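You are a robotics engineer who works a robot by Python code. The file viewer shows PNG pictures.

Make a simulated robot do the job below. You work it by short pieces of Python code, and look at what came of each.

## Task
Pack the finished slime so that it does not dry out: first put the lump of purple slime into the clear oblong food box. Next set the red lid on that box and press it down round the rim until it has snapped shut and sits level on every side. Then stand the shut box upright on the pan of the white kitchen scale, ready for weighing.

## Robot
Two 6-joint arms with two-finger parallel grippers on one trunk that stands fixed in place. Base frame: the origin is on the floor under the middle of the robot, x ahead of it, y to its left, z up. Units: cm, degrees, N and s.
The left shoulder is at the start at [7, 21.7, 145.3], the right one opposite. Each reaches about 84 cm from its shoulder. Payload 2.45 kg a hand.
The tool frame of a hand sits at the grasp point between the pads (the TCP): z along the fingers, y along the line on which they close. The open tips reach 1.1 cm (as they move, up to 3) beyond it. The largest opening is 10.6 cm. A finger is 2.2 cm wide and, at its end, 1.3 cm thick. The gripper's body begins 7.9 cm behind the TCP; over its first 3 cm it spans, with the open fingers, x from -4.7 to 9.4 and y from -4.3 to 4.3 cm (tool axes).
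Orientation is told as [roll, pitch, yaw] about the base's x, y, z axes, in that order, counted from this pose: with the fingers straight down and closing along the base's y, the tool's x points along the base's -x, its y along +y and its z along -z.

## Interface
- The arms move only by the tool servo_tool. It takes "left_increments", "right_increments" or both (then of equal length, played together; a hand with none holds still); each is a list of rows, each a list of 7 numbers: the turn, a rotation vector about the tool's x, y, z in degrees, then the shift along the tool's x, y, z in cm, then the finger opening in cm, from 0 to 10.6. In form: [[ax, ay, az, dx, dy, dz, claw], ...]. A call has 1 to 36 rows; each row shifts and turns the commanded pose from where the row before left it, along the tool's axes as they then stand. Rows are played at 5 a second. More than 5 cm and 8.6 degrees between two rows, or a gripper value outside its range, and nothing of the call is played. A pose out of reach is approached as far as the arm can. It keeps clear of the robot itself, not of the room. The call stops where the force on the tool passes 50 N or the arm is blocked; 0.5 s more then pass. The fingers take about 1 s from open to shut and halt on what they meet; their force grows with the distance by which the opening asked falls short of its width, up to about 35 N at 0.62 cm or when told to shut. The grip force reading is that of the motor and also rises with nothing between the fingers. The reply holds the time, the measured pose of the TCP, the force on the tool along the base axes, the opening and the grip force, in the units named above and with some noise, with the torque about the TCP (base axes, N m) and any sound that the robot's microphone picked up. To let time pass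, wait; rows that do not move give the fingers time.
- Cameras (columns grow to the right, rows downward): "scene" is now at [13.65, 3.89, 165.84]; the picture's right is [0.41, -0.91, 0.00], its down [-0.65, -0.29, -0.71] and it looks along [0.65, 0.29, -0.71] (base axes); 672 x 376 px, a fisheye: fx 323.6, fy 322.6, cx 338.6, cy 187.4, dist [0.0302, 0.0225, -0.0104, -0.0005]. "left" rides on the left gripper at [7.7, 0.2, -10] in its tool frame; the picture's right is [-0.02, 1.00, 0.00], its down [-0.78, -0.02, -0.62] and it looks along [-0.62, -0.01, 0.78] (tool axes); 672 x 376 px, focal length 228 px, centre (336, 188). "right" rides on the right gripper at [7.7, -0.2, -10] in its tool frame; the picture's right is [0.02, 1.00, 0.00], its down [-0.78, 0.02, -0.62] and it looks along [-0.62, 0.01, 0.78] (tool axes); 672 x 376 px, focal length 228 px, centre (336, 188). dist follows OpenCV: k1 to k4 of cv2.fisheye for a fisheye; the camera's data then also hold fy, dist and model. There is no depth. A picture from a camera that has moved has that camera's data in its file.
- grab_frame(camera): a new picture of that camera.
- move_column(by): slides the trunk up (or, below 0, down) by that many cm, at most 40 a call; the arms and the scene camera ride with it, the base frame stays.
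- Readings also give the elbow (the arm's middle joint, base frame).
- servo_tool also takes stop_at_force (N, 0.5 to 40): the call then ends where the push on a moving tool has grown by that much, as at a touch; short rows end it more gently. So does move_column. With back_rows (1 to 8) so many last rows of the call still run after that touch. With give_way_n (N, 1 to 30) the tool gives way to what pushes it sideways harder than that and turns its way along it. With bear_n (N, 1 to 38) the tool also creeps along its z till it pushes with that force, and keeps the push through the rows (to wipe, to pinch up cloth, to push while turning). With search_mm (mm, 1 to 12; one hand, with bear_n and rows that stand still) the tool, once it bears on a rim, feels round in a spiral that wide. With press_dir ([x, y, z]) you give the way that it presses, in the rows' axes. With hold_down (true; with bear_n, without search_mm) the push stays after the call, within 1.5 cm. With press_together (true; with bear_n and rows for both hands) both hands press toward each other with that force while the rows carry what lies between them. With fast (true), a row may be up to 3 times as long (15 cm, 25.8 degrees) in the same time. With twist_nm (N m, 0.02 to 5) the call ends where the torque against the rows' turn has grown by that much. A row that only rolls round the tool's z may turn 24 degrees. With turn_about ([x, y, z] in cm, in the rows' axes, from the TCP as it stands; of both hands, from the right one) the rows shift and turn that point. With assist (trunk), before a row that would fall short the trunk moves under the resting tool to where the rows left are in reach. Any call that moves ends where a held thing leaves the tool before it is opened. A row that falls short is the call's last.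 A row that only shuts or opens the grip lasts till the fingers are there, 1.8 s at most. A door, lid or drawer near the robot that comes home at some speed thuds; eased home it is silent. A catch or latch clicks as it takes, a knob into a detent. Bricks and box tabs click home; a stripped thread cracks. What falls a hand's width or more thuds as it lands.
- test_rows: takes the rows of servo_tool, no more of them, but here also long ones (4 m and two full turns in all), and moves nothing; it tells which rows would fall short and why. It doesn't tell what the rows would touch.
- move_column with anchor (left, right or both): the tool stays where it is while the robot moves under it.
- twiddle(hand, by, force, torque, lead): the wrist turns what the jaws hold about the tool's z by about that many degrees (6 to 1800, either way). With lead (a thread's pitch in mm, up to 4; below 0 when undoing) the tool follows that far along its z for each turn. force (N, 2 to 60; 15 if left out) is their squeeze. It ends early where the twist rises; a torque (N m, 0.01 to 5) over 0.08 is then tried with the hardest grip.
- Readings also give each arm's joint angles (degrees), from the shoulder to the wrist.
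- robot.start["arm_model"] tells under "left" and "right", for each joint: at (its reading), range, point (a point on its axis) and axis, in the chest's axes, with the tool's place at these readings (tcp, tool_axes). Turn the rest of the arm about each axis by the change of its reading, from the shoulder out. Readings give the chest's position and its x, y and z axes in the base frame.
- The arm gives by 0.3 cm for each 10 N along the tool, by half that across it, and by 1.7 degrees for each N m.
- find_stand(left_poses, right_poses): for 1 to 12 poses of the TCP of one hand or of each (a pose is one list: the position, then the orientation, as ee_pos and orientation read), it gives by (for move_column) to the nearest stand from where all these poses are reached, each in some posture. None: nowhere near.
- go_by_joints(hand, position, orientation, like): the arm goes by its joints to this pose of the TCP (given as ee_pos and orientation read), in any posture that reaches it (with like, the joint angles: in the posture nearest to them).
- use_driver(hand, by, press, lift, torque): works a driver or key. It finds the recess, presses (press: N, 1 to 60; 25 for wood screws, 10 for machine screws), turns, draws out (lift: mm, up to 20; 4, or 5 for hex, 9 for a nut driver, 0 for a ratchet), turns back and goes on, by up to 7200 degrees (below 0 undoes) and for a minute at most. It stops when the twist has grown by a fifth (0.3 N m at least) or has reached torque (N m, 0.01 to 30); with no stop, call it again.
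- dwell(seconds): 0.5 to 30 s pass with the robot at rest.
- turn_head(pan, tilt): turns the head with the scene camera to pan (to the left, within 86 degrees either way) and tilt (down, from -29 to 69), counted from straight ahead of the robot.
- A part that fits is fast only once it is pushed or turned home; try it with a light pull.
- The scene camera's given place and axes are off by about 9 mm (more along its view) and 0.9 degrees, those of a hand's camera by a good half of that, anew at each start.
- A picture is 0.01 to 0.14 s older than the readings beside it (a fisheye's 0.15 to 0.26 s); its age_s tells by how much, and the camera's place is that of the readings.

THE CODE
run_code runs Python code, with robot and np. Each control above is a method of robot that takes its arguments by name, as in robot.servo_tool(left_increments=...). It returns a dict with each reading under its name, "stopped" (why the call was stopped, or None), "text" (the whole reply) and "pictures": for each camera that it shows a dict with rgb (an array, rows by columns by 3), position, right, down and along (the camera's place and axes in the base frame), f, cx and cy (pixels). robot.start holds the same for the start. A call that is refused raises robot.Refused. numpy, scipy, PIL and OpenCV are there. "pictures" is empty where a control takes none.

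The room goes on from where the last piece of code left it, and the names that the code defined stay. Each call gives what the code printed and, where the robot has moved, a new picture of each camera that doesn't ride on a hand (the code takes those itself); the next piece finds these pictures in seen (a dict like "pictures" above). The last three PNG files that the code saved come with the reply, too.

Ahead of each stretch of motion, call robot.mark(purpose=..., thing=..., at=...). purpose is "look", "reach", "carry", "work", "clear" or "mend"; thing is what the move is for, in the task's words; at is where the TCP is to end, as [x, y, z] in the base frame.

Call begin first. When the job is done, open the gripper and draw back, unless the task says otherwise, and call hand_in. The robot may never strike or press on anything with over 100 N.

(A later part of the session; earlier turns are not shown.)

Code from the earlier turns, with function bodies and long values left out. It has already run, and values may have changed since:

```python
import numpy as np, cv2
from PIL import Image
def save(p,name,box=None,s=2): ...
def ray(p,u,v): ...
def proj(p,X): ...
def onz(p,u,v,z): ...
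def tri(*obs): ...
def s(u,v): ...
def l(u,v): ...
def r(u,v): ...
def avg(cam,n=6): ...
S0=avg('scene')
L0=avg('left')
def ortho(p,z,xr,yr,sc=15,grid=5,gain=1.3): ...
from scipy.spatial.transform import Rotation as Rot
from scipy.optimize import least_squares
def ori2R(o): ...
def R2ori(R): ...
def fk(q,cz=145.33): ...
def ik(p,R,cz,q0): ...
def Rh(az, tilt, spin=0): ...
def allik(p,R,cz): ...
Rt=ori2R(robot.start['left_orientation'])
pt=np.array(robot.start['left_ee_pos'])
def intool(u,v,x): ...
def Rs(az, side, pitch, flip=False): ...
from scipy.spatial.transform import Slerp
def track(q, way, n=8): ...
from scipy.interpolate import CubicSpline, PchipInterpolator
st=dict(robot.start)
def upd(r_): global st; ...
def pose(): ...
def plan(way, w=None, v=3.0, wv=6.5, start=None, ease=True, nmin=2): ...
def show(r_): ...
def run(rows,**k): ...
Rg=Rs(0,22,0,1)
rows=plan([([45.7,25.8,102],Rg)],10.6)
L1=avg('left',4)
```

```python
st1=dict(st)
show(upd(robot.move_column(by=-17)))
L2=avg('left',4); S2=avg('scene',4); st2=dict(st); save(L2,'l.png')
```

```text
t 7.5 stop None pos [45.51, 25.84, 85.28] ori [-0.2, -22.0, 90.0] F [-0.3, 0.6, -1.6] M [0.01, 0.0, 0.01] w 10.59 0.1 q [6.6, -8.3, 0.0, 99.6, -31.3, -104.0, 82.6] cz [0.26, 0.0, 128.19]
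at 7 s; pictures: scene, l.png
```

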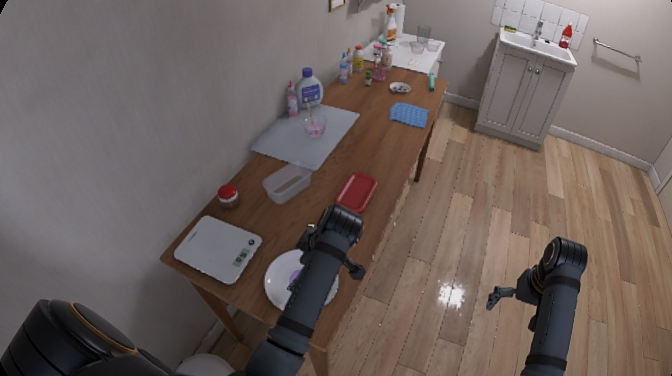

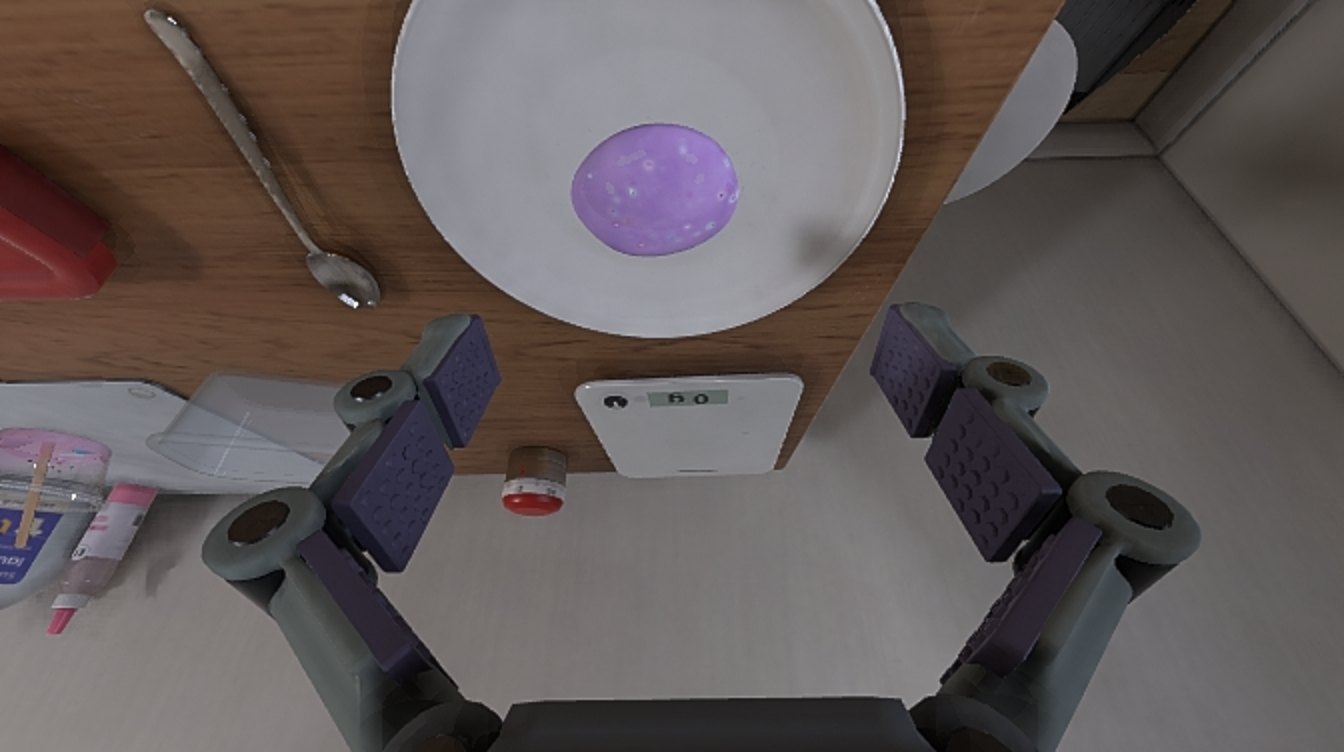

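```python
def camR(p): 
    M=np.array([p['right'],p['down'],p['along']]).T;U,_,V=np.linalg.svd(M);return U@V
def cor(p,x):
    q=dict(p);M=camR(p);q['position']=np.array(p['position'])+M@x[:3];M=M@Rot.from_rotvec(np.radians(x[3:6])).as_matrix()
    q['right'],q['down'],q['along']=M.T;return q
# nominal mount as given
Rm=Rt.T@camR(L0);tm=Rt.T@(L0['position']-pt)
for s_,p in((st1,L1),(st2,L2)):
    R_=ori2R(s_['left_orientation']);print((R_.T@(p['position']-s_['left_ee_pos'])).round(2),(R_.T@camR(p)).round(3).tolist())
print(tm.round(2),Rm.round(3).tolist())
Image.fromarray(np.hstack([ortho(p,74.6,(30,92),(12,72),7.5,gain=1.6) for p in(L0,L1,L2)])).save('a.png')
Image.fromarray(np.hstack([ortho(p,76.5,(39,53),(22,36),24,grid=2,gain=1.2) for p in(S0,L0,L1,L2)])).save('b.png')
```

```text
[  7.77   0.11 -10.11] [[-0.02, -0.785, -0.62], [1.0, -0.016, -0.013], [0.0, -0.62, 0.785]]
[ 7.65  0.27 -9.89] [[-0.022, -0.784, -0.621], [1.0, -0.016, -0.014], [0.001, -0.621, 0.784]]
[  7.87   0.22 -10.  ] [[-0.021, -0.781, -0.624], [1.0, -0.016, -0.014], [0.001, -0.624, 0.782]]
at 7 s; pictures: a.png, b.png
```

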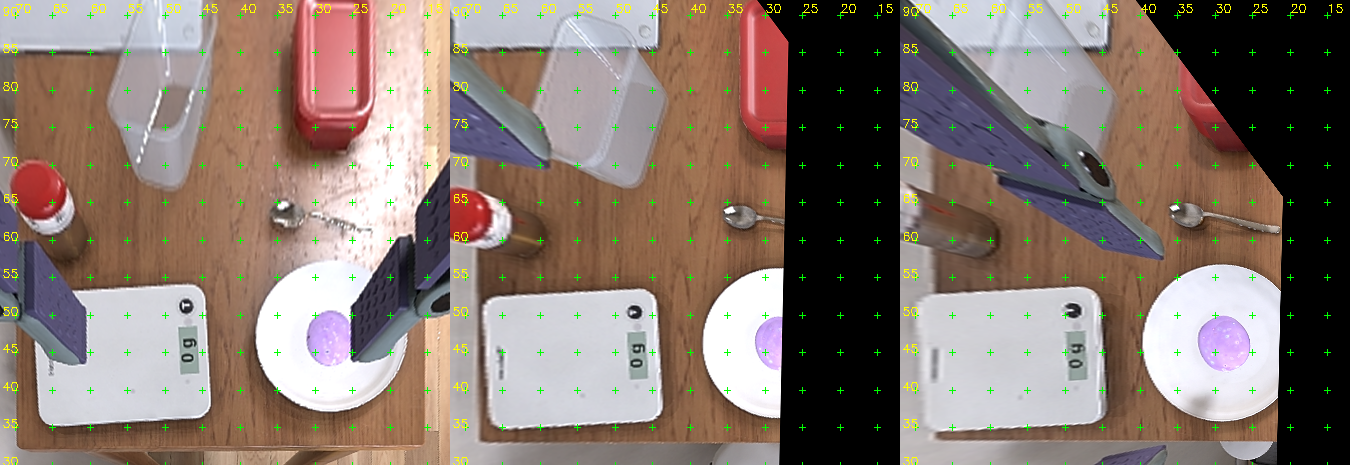

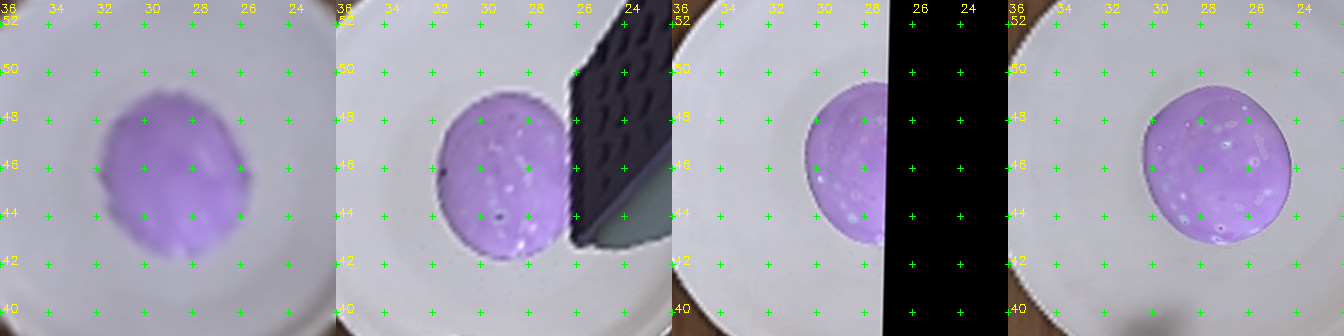

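```python
def crops(items,name,h=20,sc=8,cols=5,gain=1.3):
    tiles=[]
    for p,u,v in items:
        im=np.clip(np.asarray(p['rgb'],float)*gain,0,255).astype(np.uint8)
        n=2*h*sc;M=np.array([[1/sc,0,u-h],[0,1/sc,v-h]])
        t=cv2.warpAffine(im,M,(n,n),flags=cv2.INTER_CUBIC|cv2.WARP_INVERSE_MAP)
        cv2.drawMarker(t,(n//2,n//2),(0,255,0),cv2.MARKER_CROSS,10,1);cv2.putText(t,f'{u:.1f},{v:.1f}',(3,12),0,.45,(255,255,0));tiles.append(t)
    while len(tiles)%cols: tiles.append(np.zeros_like(tiles[0]))
    Image.fromarray(np.vstack([np.hstack(tiles[i:i+cols]) for i in range(0,len(tiles),cols)])).save(name)
def h2(p,u,v): return (p,(u+.5)/2-.5,(v+.5)/2-.5)
FP=[h2(L2,*a) for a in[(371,387),(259,523),(476,316),(462,446),(500,379),(1010,374),(1140,505),(895,306),(920,437),(871,372)]]
crops(FP,'a.png',h=18,sc=7,gain=1.8)
LM={'T':[h2(L0,729,377),h2(L1,625,241),h2(L2,616,402)],'spot':[h2(L0,825,266),h2(L1,731,286),h2(L2,745,433)],'hole':[h2(L0,712.3,574),h2(L1,241,237),h2(L2,141,393)],
'corner':[h2(L0,1062,160),h2(L1,768,351),h2(L2,785,468)],'zero':[h2(L0,730,316),h2(L1,694,238),h2(L2,701,399)]}
crops([LM[k][i] for i in range(3) for k in LM],'b.png',h=14,sc=9)
```

```text
at 7 s; pictures: a.png, b.png
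```

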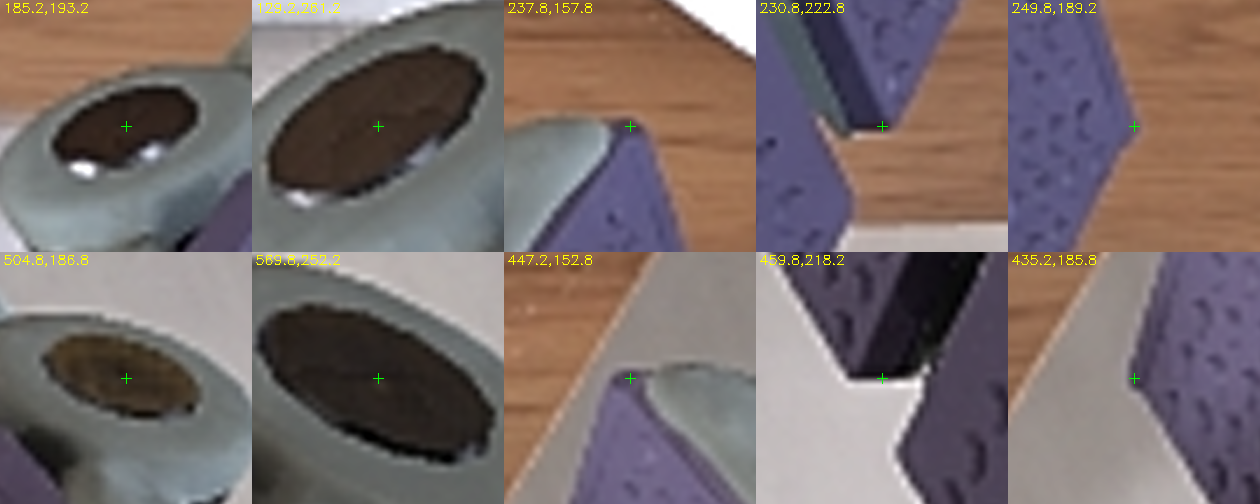

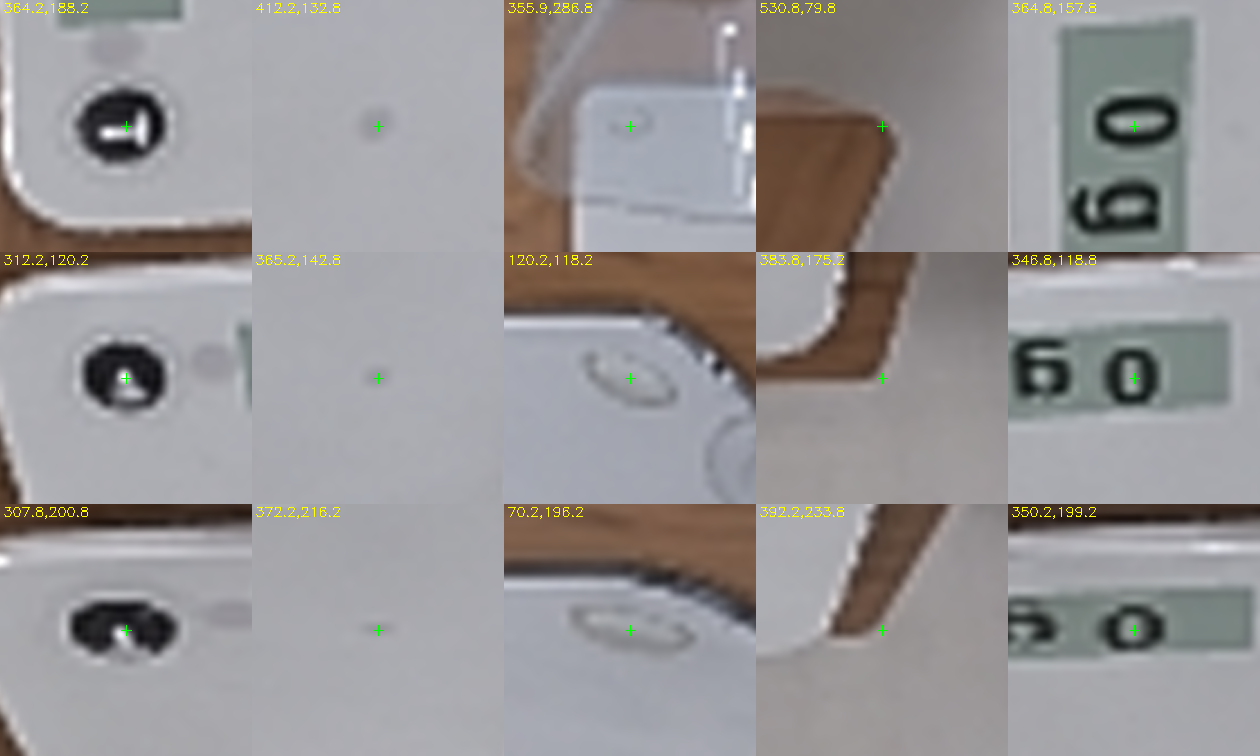

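```python
LM={'T':[(L0,363.7,188.2),(L1,312.0,120.1),(L2,307.4,200.7)],'spot':[(L0,412.1,132.4),(L1,365.1,142.6),(L2,372.2,216.0)],
'hole':[(L0,355.9,286.4),(L1,120.3,118.3),(L2,70.5,196.1)],'corner':[(L0,532.3,79.3),(L1,383.5,175.3),(L2,391.5,234.2)],'zero':[(L0,365.2,157.2),(L1,346.6,118.5),(L2,350.2,199.1)],
'spoon':[(L0,249.2,226.2),(L2,74.3,4.5)]}
Rm=Rot.from_matrix([[-0.021,-0.7835,-0.621],[1.0,-0.016,-0.0135],[0.0008,-0.621,0.7838]]).as_matrix();tm=np.array([7.72,.2,-10.])
CT=dict(position=tm,right=Rm[:,0],down=Rm[:,1],along=Rm[:,2],f=228.2,cx=336.,cy=188.)
sym=[((185.1,193.3),(504.2,186.5)),((129.0,261.2),(569.6,252.6)),((250.5,189.4),(434.8,186.0)),((232.7,223.2),(455.3,218.3)),((239.5,157.2),(444.6,152.3))]
def BA(LM,verbose=True,extra=None):
    names=list(LM);X0=np.array([tri(*LM[k])[0] for k in names])
    F0=np.array([[1.1,7.5,-1.7],[1.1,7.6,-5.3],[-1.1,5.3,1.1],[-1.1,5.3,-2.],[1.1,5.3,1.1]])
    views={}
    for k in names:
        for p,_,_ in LM[k]: views[id(p)]=p
    vid=list(views)
    def f(x):
        c=x[:6];X=x[6:6+X0.size].reshape(-1,3);F=x[6+X0.size:6+X0.size+15].reshape(-1,3);dv=x[6+X0.size+15:].reshape(-1,6)
        res=[c[:3]/.35,c[3:]/.4,(dv[:,:3]/.07).ravel(),(dv[:,3:]/.1).ravel()]
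        cs={i:cor(cor(views[i],c),dv[j]) for j,i in enumerate(vid)}
        for k,Xk in zip(names,X):
            for p,u,v in LM[k]: res.append((proj(cs[id(p)],Xk)[0]-[u,v])/.5)
        ct=cor(CT,c)
        for (a,b),Fk in zip(sym,F):
            res.append((proj(ct,Fk*[1,-1,1])[0]-a)/.7);res.append((proj(ct,Fk)[0]-b)/.7)
        res.append((F[2:,1]-5.3)/.08);res.append([(F[2,0]+F[4,0])/.1,(F[2,2]-1.1)/.2,(F[4,2]-1.1)/.2])
        return np.concatenate(res)
    r_=least_squares(f,np.r_[np.zeros(6),X0.ravel(),F0.ravel(),np.zeros(6*len(vid))],loss='soft_l1')
    x=r_.x
    if verbose:
        print('cal',x[:6].round(2),'cost',r_.cost.round(1),'sd',np.sqrt(np.diag(np.linalg.inv(r_.jac.T@r_.jac))[:6]).round(2))
        for k,Xk in zip(names,x[6:6+X0.size].reshape(-1,3)): print(k,Xk.round(2))
        print(x[6+X0.size:6+X0.size+15].reshape(-1,3).round(2))
    return x[:6]
cal=BA(LM)
Image.fromarray(np.hstack([ortho(cor(p,cal),76.,(39,53),(22,36),30,grid=2,gain=1.2) for p in(L0,L1,L2)])).save('b.png')
Image.fromarray(np.hstack([ortho(cor(p,cal),74.6,(30,70),(14,48),13,gain=1.4) for p in(L0,L1,L2)])).save('a.png')
```

```text
cal [-0.39  0.08  0.91  0.05  0.15  0.32] cost 4.5 sd [0.05 0.11 0.18 0.18 0.2  0.1 ]
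T [50.44 46.72 75.71]
spot [39.81 53.62 75.53]
hole [87.65 46.56 74.22]
corner [33.08 69.77 73.65]
zero [43.95 46.63 75.63]
spoon [61.97 22.21 73.94]
[[ 1.22  6.56 -2.03]
 [ 1.47  6.33 -5.42]
 [-1.08  5.33  1.03]
 [-0.87  5.3  -1.78]
 [ 1.09  5.33  1.04]]
at 7 s; pictures: b.png, a.png
```

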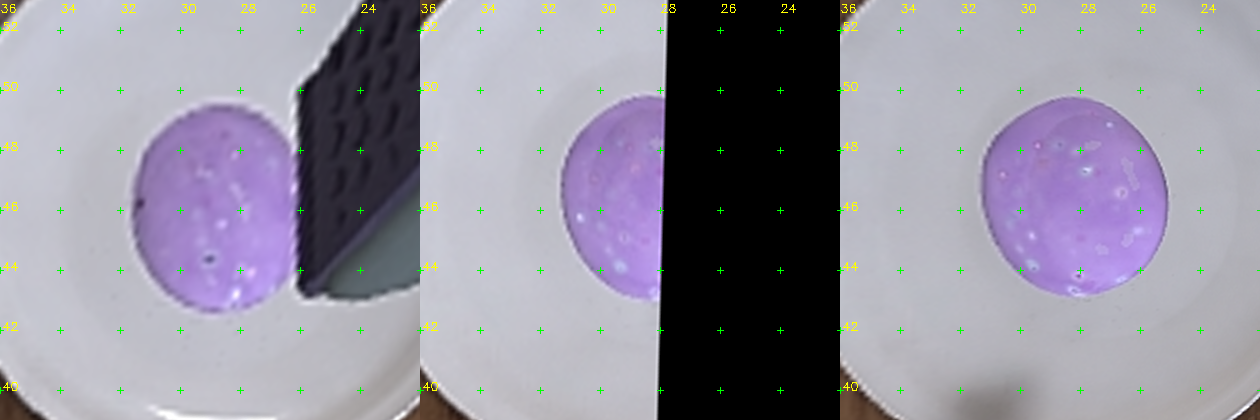

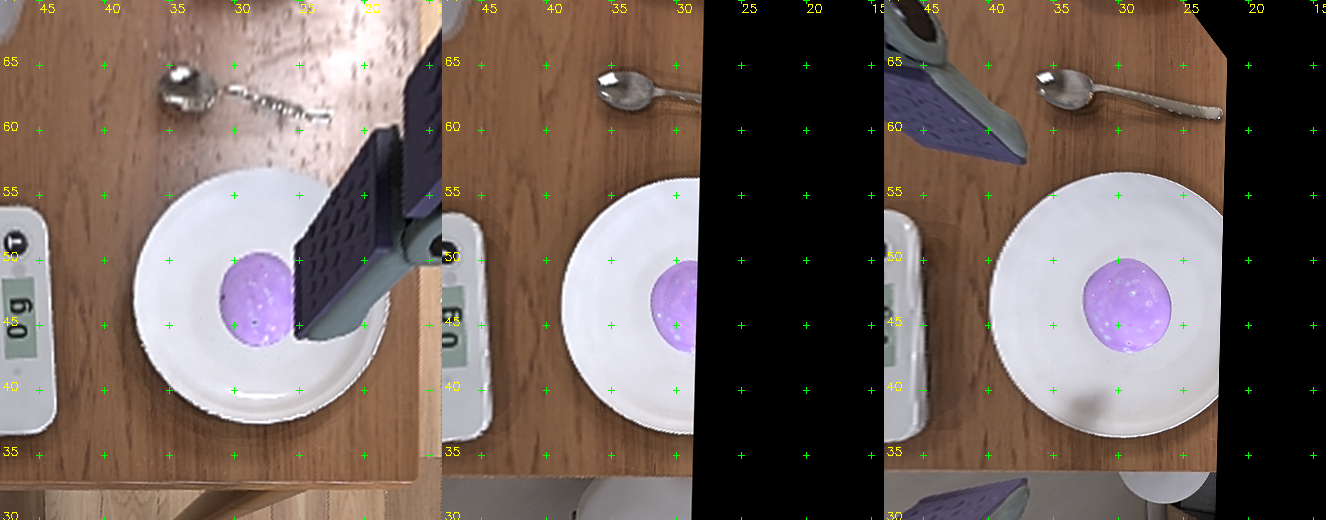

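```python
robot.mark(purpose='reach',thing='lump of purple slime',at=[46.2,27.8,77.5])
run(plan([([46.2,27.0,79.6],Rg)],(10.6,8.6),v=2.2))
L3=avg('left',4); st3=dict(st); save(L3,'l.png')
```

```text
t 8.9 stop None pos [46.14, 26.98, 79.4] ori [0.3, -22.1, 90.0] F [0.9, -0.1, 0.5] M [0.02, 0.0, -0.01] w 8.54 0.0 q [7.0, -5.0, 0.0, 89.0, -27.3, -95.7, 87.9] cz [0.31, 0.0, 128.18]
  >> ["left joints allow a turn about the tool's z of: [260.0, -80.0]"]
at 9 s; pictures: scene, l.png
```

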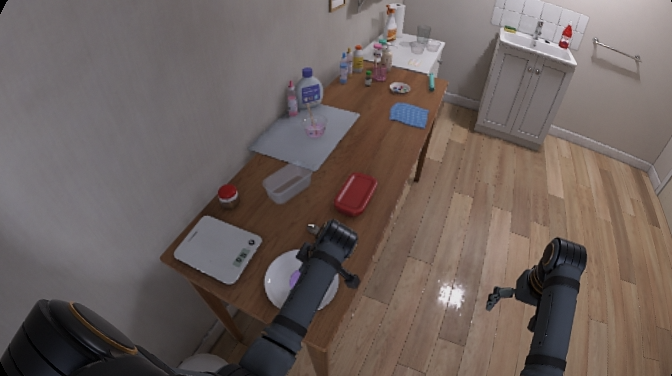

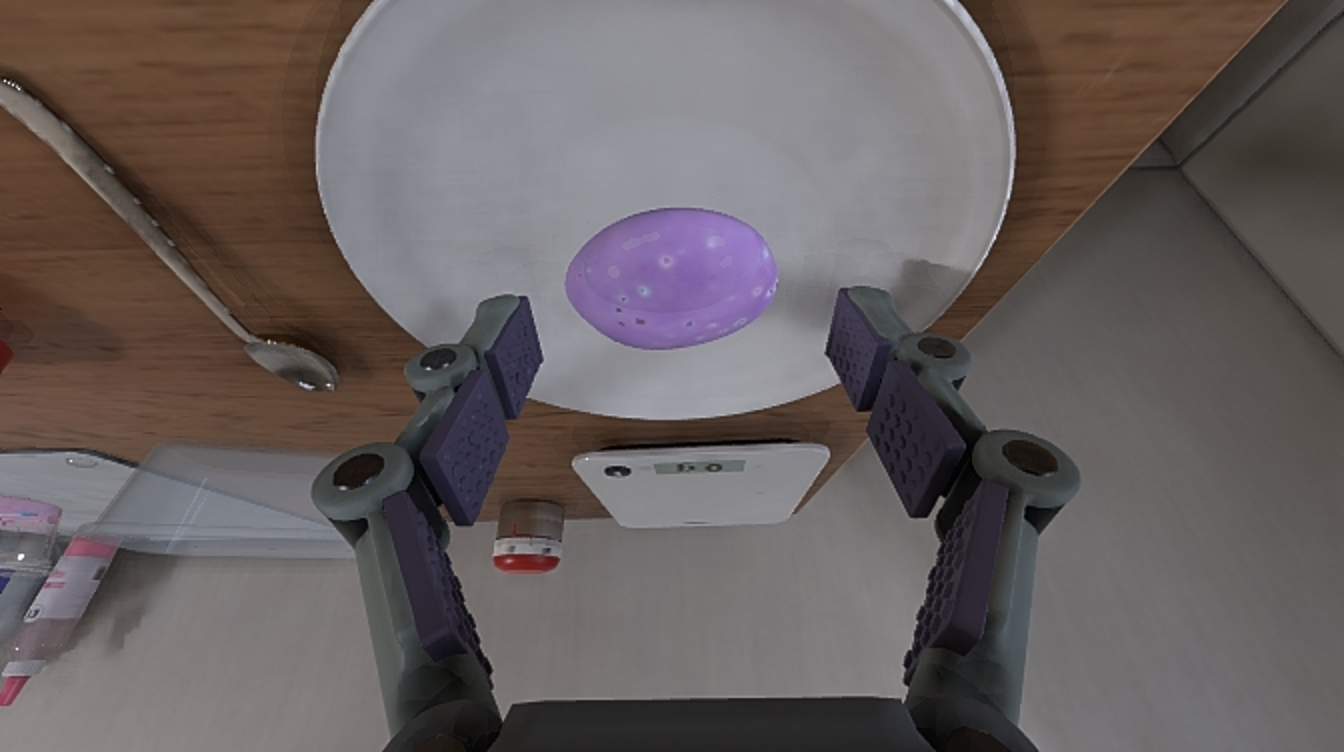

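```python
def toolpt(u,v,x=None,y=None):
    o,d=ray(cor(CT,cal),(u+.5)/2-.5,(v+.5)/2-.5)
    return (o+d*((x-o[0])/d[0] if x is not None else (y-o[1])/d[1])).round(2)
print(toolpt(543,352,y=-4.27),toolpt(826,348,y=4.27),toolpt(527,297,y=-4.27),toolpt(840,289,y=4.27),toolpt(438,358,x=1.22),toolpt(936,348,x=1.22))
def contour(p,near):
    im=np.asarray(p['rgb'],float);m=((im[...,2]-im[...,1]>22)&(im[...,0]-im[...,1]>10)&(im[...,2]>95)).astype(np.uint8)
    m=cv2.morphologyEx(m,cv2.MORPH_CLOSE,np.ones((3,3),np.uint8))
    cs,_=cv2.findContours(m,cv2.RETR_EXTERNAL,cv2.CHAIN_APPROX_NONE)
    c=[c for c in cs if cv2.pointPolygonTest(c,near,False)>=0][0];return c[:,0].astype(float)
obs=[(cor(L2,cal),contour(L2,(328,95))),(cor(L3,cal),contour(L3,(336,140))),(cor(L0,cal),contour(L0,(262,170))),(cor(L1,cal),contour(L1,(328,10)))]
obs[2]=(obs[2][0],obs[2][1][obs[2][1][:,0]>252]);obs[3]=(obs[3][0],obs[3][1][obs[3][1][:,1]>1])
rays=[ray(p,*c) for p,C in obs for c in C[::max(1,len(C)//40)]]
O=np.array([a for a,b in rays]);D=np.array([b for a,b in rays])
def f(x):
    M=np.diag(1/x[3:6])@Rot.from_euler('z',-x[6],degrees=True).as_matrix();o=(O-x[:3])@M.T;d=D@M.T;d/=np.linalg.norm(d,axis=1)[:,None]
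    return np.linalg.norm(np.cross(o,d),axis=1)-1
r_=least_squares(f,[46,28.6,75.6,3.4,3,1.5,0]);print(r_.x.round(2),np.std(r_.fun))
```

```text
[-0.82 -4.27  2.02] [-0.82  4.27  1.91] [ 1.16 -4.27  1.83] [1.16 4.27 1.86] [ 1.22 -5.55 -1.04] [ 1.22  5.51 -1.08]
[46.35 28.42 75.53  3.38  2.91  1.33 12.24] 0.02340234890260092
at 9 s; pictures: none, as the robot has not moved
```

```python
rows=plan([([46.35,27.7,77.35],Rg)],8.5,v=1.0,ease=False)
rows+= [[0,0,0,0,0,0,6.3],[0,0,0,0,0,0,6.3]]
run(rows)
L4=avg('left',2); save(L4,'l.png')
```

```text
t 10.7 stop None pos [46.3, 27.71, 77.49] ori [-0.1, -22.0, 90.2] F [-1.0, -0.1, 4.0] M [-0.01, 0.18, 0.02] w 6.27 1.6 q [7.2, -3.4, 0.0, 85.4, -25.4, -92.3, 89.5] cz [0.24, -0.03, 128.19]
  >> ["left joints allow a turn about the tool's z of: [260.0, -80.0]"]
at 11 s; pictures: scene, l.png
```

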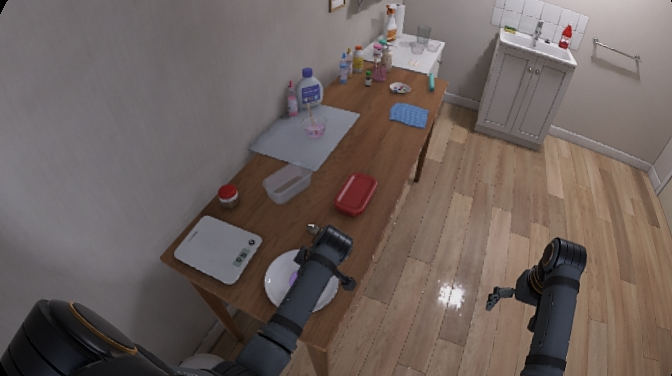

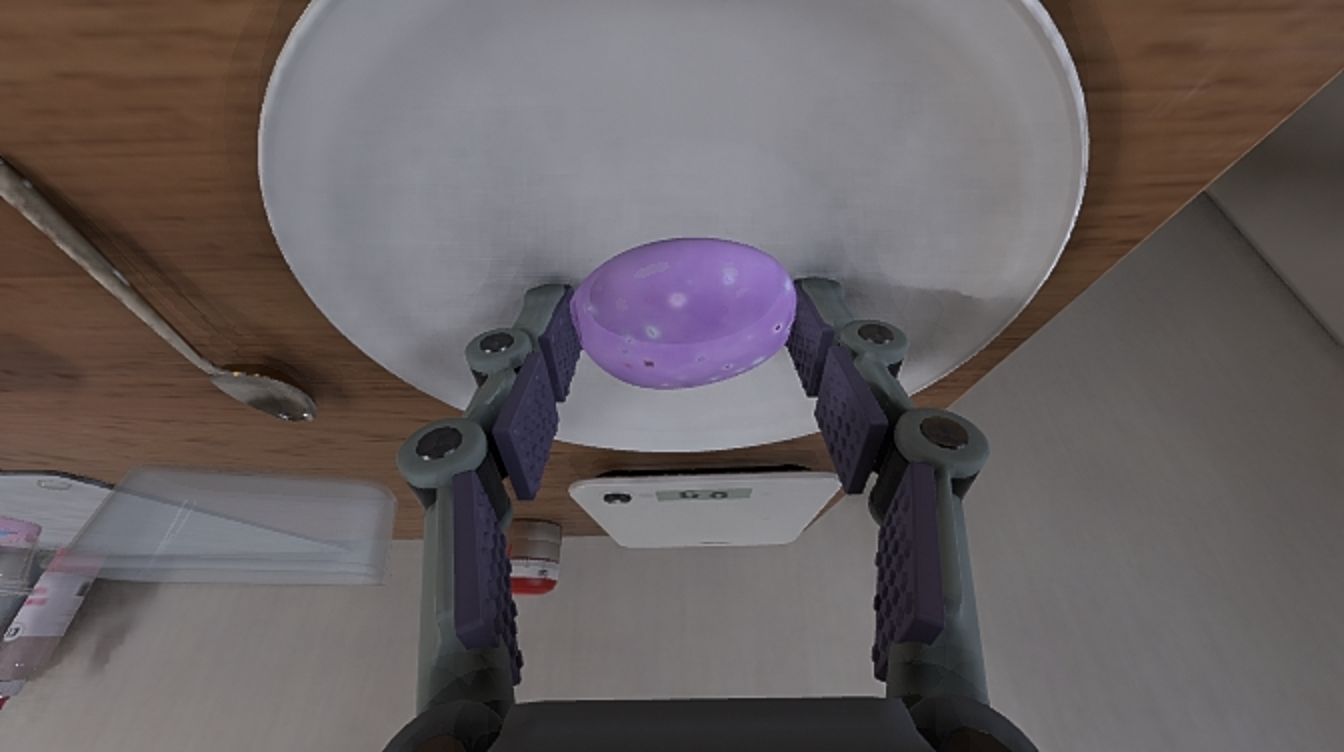

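```python
p,R=pose();d=R.T@np.array([0,0,.27])
run([[0,0,0,*d,5.4],[0,0,0,0,0,0,5.4]])
L4b=avg('left',2); save(L4b,'l.png')
```

```text
t 11.3 stop None pos [46.32, 27.75, 77.65] ori [0.0, -22.0, 90.2] F [0.9, -0.8, 0.1] M [0.01, 0.0, -0.04] w 5.33 0.8 q [7.4, -3.4, 0.0, 85.6, -25.4, -92.7, 89.3] cz [0.45, -0.05, 128.2]
  >> ["left joints allow a turn about the tool's z of: [260.0, -80.0]"]
at 11 s; pictures: scene, l.png
```

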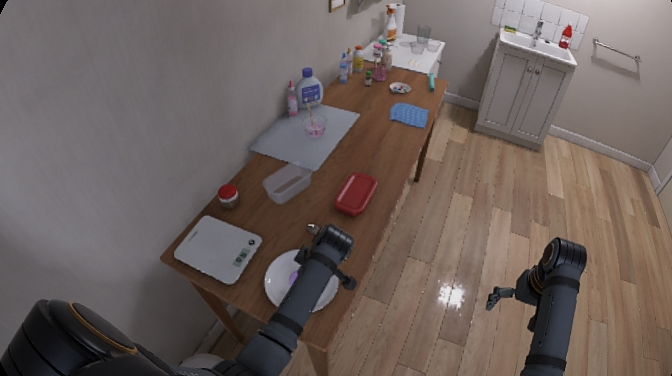

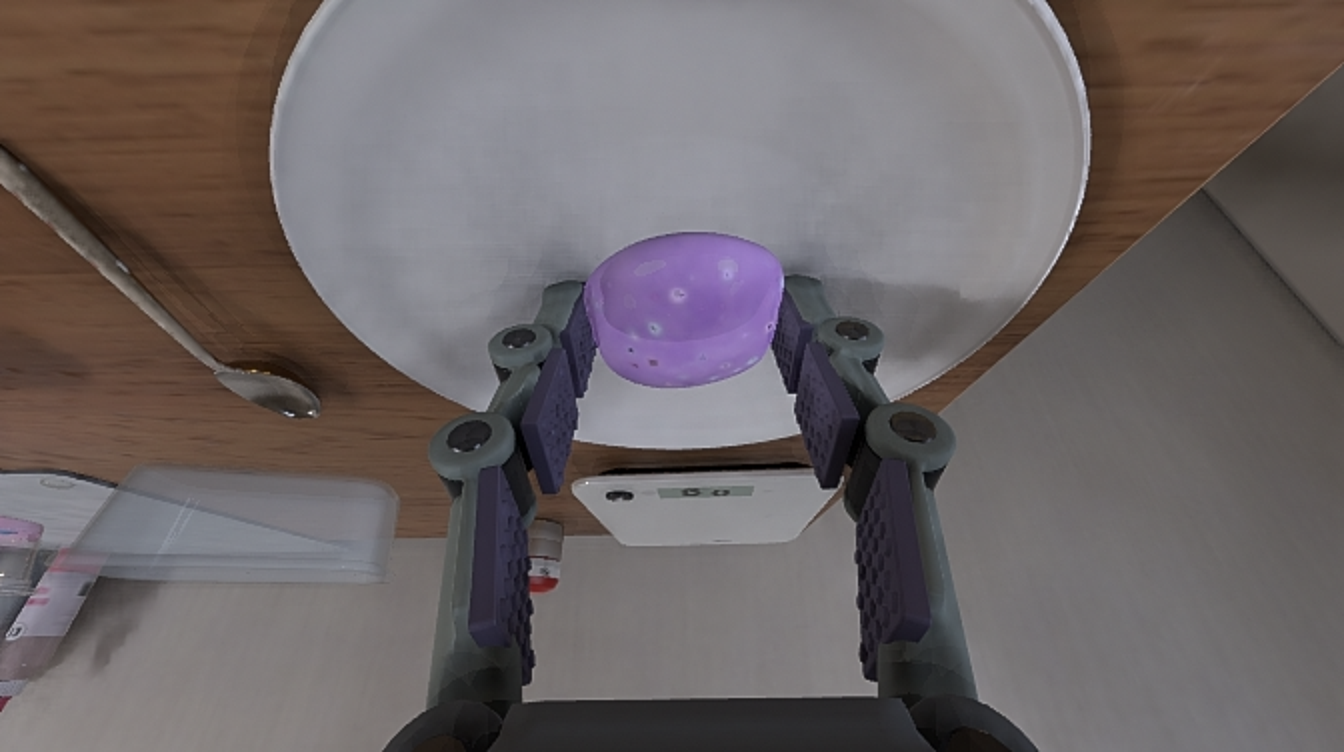

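```python
p,R=pose();d=R.T@np.array([0,0,.08])
run([[0,0,0,*d,4.2],[0,0,0,0,0,0,4.2]])
L4c=avg('left',2); save(L4c,'l.png')
# meanwhile: box model overlay
def rrect(L,W,r,n=8):
    P=[]
    for sx,sy,a0 in((1,1,0),(-1,1,90),(-1,-1,180),(1,-1,270)):
        for a in np.radians(np.linspace(a0,a0+90,n)): P.append([sx*(L/2-r)+r*np.cos(a),sy*(W/2-r)+r*np.sin(a)])
    P=np.array(P+[P[0]]);Q=[]
    for a,b in zip(P[:-1],P[1:]):
        m=max(1,int(np.linalg.norm(b-a)/.4));Q+=[a+(b-a)*i/m for i in range(m)]
    return np.array(Q)
def ring(cx,cy,z,az,L,W,r):
    P=rrect(L,W,r);a=np.radians(az);M=np.array([[np.cos(a),-np.sin(a)],[np.sin(a),np.cos(a)]])
    return np.c_[P@M.T+[cx,cy],np.full(len(P),z)]
def overlay(p,rings,box=None,sc=None,gain=1.4,size=(660,440),dots=True):
    if box is None:
        uv=np.vstack([proj(p,r_) for r_ in rings]);lo=np.maximum(uv.min(0)-8,0);hi=np.minimum(uv.max(0)+8,[672,376])
    else: lo,hi=np.array(box[:2],float),np.array(box[2:],float)
    sc=min(size[0]/(hi[0]-lo[0]),size[1]/(hi[1]-lo[1]))
    im=np.clip(np.asarray(p['rgb'],float)*gain,0,255).astype(np.uint8)
    t=cv2.warpAffine(im,np.array([[1/sc,0,lo[0]],[0,1/sc,lo[1]]]),size,flags=cv2.INTER_CUBIC|cv2.WARP_INVERSE_MAP)
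    if dots:
      for r_,c in zip(rings,[(0,255,0),(255,255,0),(0,255,255),(255,0,255)]*3):
        for q in((proj(p,r_)-lo)*sc): cv2.circle(t,(int(round(q[0])),int(round(q[1]))),1,c,-1)
    return t
def grid(ts,name,cols=2):
    ts=list(ts)
    while len(ts)%cols: ts.append(np.zeros_like(ts[0]))
    Image.fromarray(np.vstack([np.hstack(ts[i:i+cols]) for i in range(0,len(ts),cols)])).save(name)
B=[ring(73.9,48.8,80.5,-19,15.6,8.6,1.8),ring(73.9,48.8,73.9,-19,14,7.2,1.8)]
grid([overlay(cor(p,cal),B) for p in(L0,L1,L2,L4b)],'a.png')
```

```text
t 12.3 stop None pos [46.25, 27.71, 77.63] ori [0.1, -22.1, 90.2] F [0.3, -0.1, 1.1] M [0.0, -0.04, -0.03] w 4.04 1.2 q [7.3, -3.5, 0.0, 85.7, -25.6, -92.9, 89.3] cz [0.41, -0.05, 128.21]
  >> ["left joints allow a turn about the tool's z of: [260.0, -80.0]"]
at 12 s; pictures: scene, l.png, a.png
```

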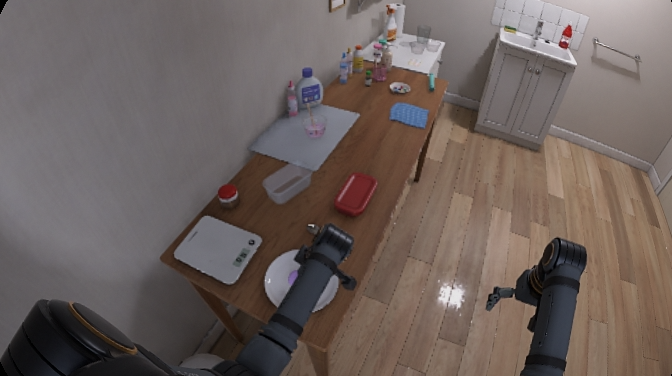

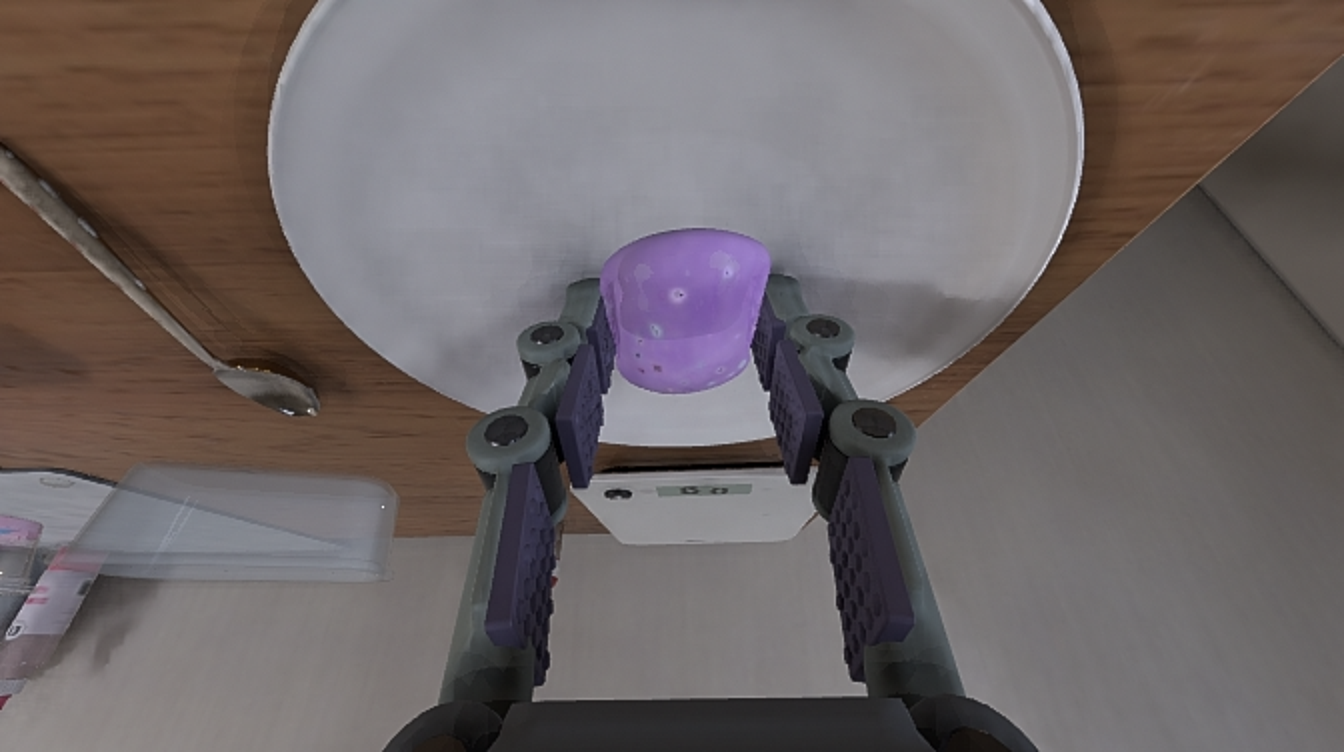

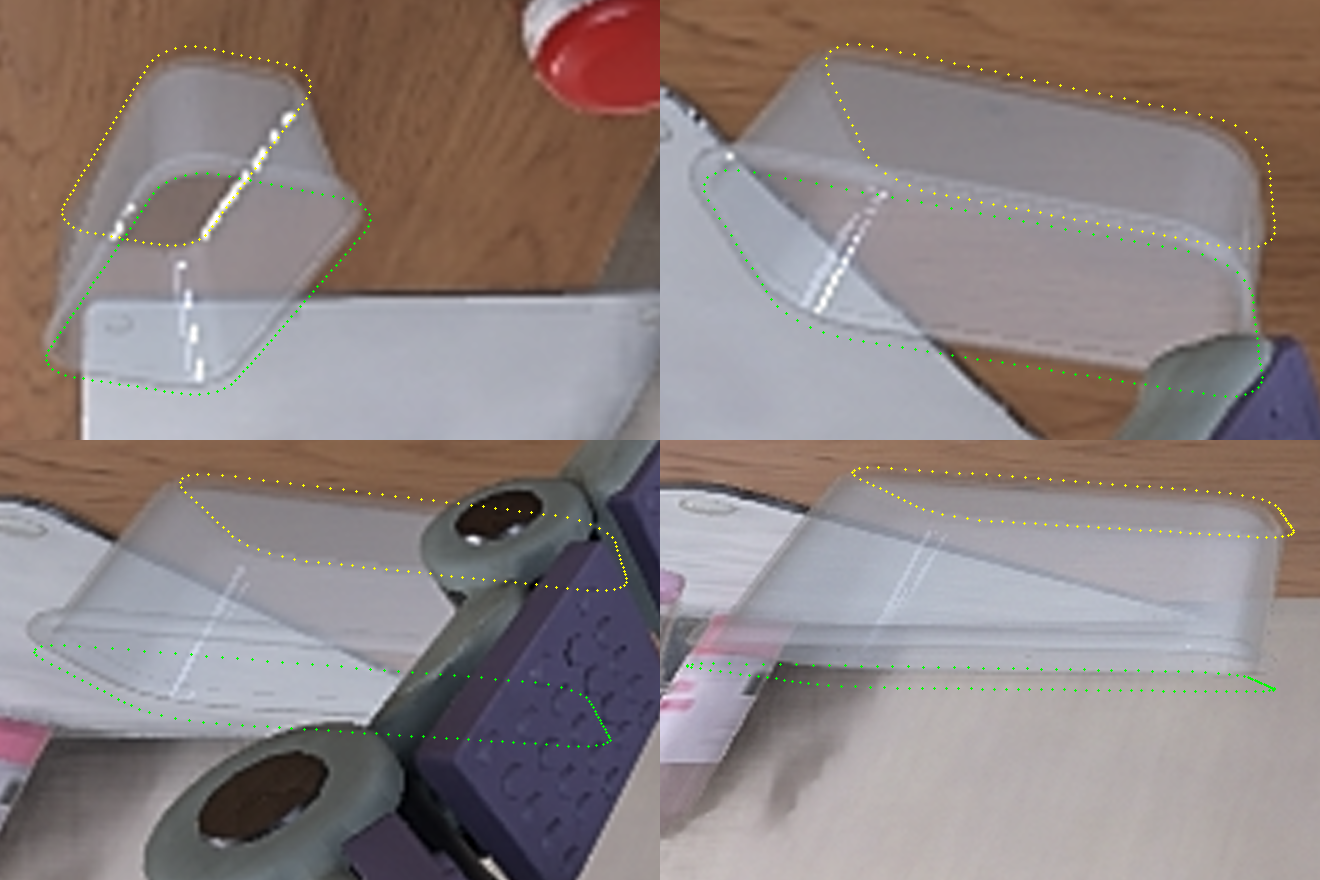

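```python
robot.mark(purpose='carry',thing='lump of purple slime',at=[74,48.8,79])
run(plan([([46.6,28.0,82.5],Rg)],4.2,v=1.6))
L5=avg('left',2); save(L5,'l.png')
B=[ring(74.2,48.7,79.8,-19.5,15.6,8.6,1.8),ring(74.2,48.7,74.0,-19.5,13.4,6.6,1.6)]
grid([overlay(cor(p,cal),B) for p in(L0,L1,L2,L4b)],'a.png')
```

```text
t 14.1 stop None pos [46.62, 27.98, 82.71] ori [0.1, -21.9, 89.5] F [1.4, 0.5, -0.2] M [-0.01, -0.01, 0.0] w 4.01 0.7 q [8.0, -3.3, 0.0, 93.7, -25.6, -100.6, 85.1] cz [0.44, -0.05, 128.21]
  >> ["left joints allow a turn about the tool's z of: [250.0, -80.0]"]
at 14 s; pictures: scene, l.png, a.png
```

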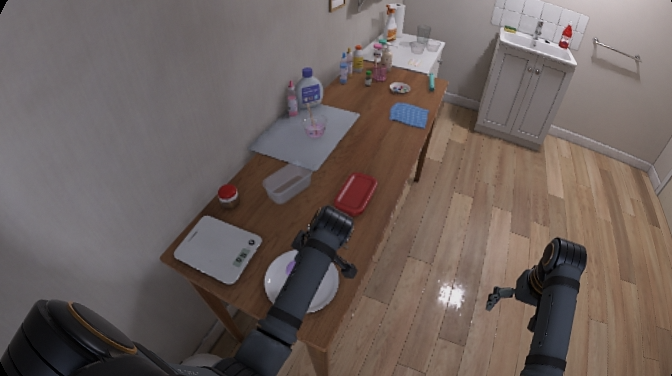

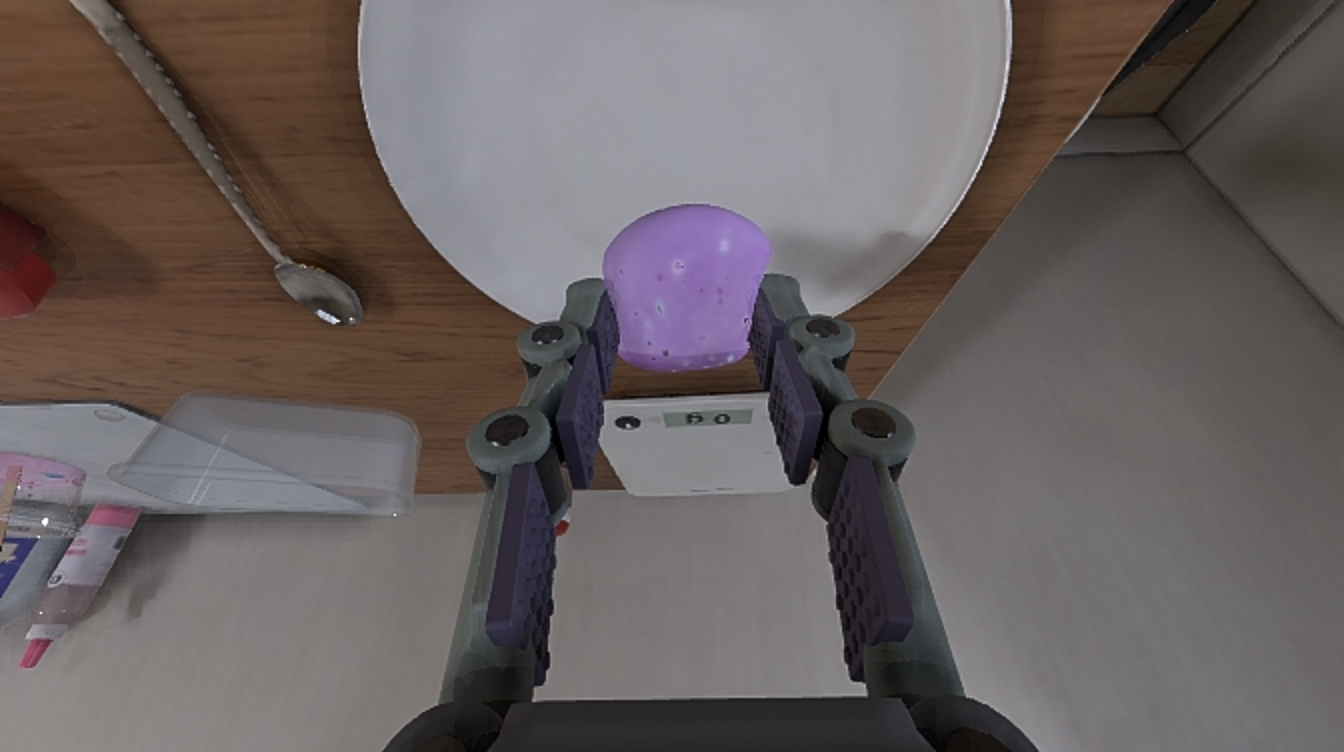

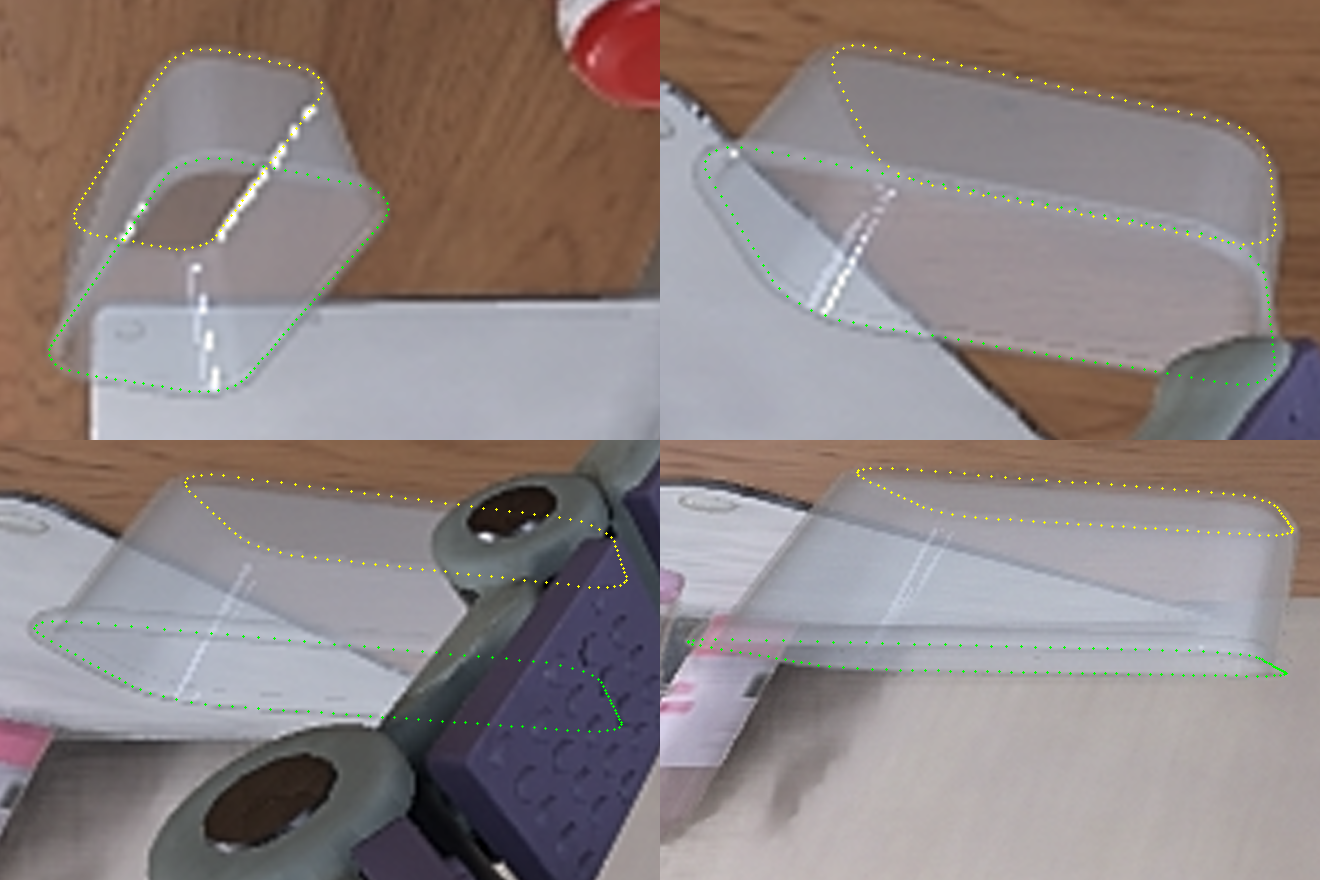

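```python
r_=robot.grab_frame(camera='left');print(r_['text'],r_['taken'])
L5b=r_['pictures']['left']
grid([overlay(p,[],box=(260,80,430,210),gain=1.1) for p in(L4c,L5,L5b)],'a.png')
```

```text
taken
at 14 s; pictures: a.png
```

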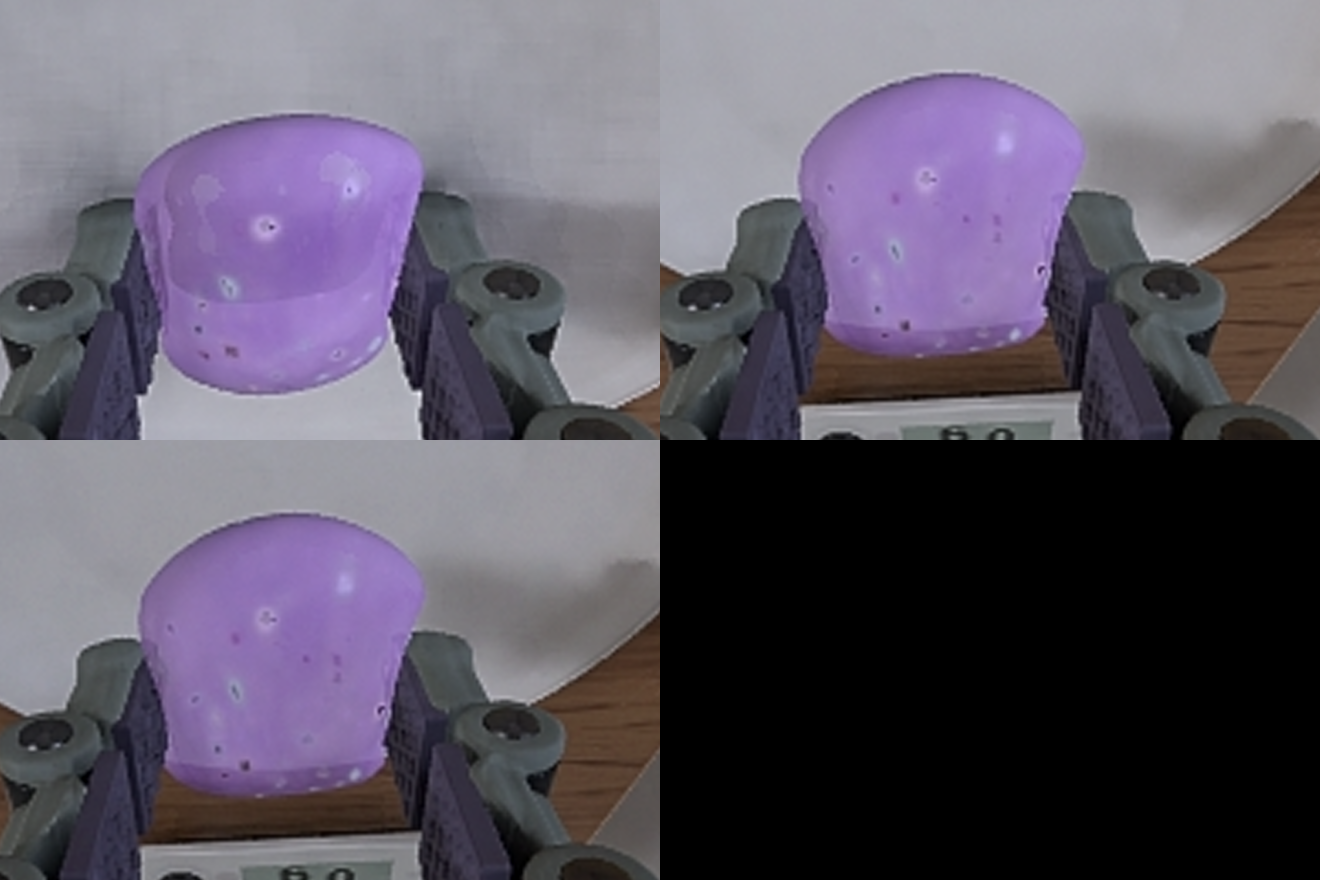

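```python
Rr=Rs(-19.5,24,21,1)
rows=plan([([55,35,88.5],Slerp([0,1],Rot.from_matrix([Rg,Rr]))(.35).as_matrix()),([71.6,47.6,91],Rr)],3.7,v=2.6)
t_=robot.test_rows(left_increments=rows)['text'];print(len(rows),t_)
if 'every row' in t_:
    run(rows)
    L6=avg('left',2); save(L6,'l.png')
```

```text
15 every row is in reach
t 18.5 stop None pos [71.46, 47.61, 91.1] ori [-23.5, -22.2, 80.0] F [-0.3, -0.2, 0.2] M [0.0, 0.04, -0.01] w 3.72 0.1 q [50.9, 20.4, 0.0, 36.6, 3.6, -58.5, 61.8] cz [0.49, -0.04, 128.27]
  >> ["left joints allow a turn about the tool's z of: [230.0, -110.0]"]
at 19 s; pictures: scene, l.png
```

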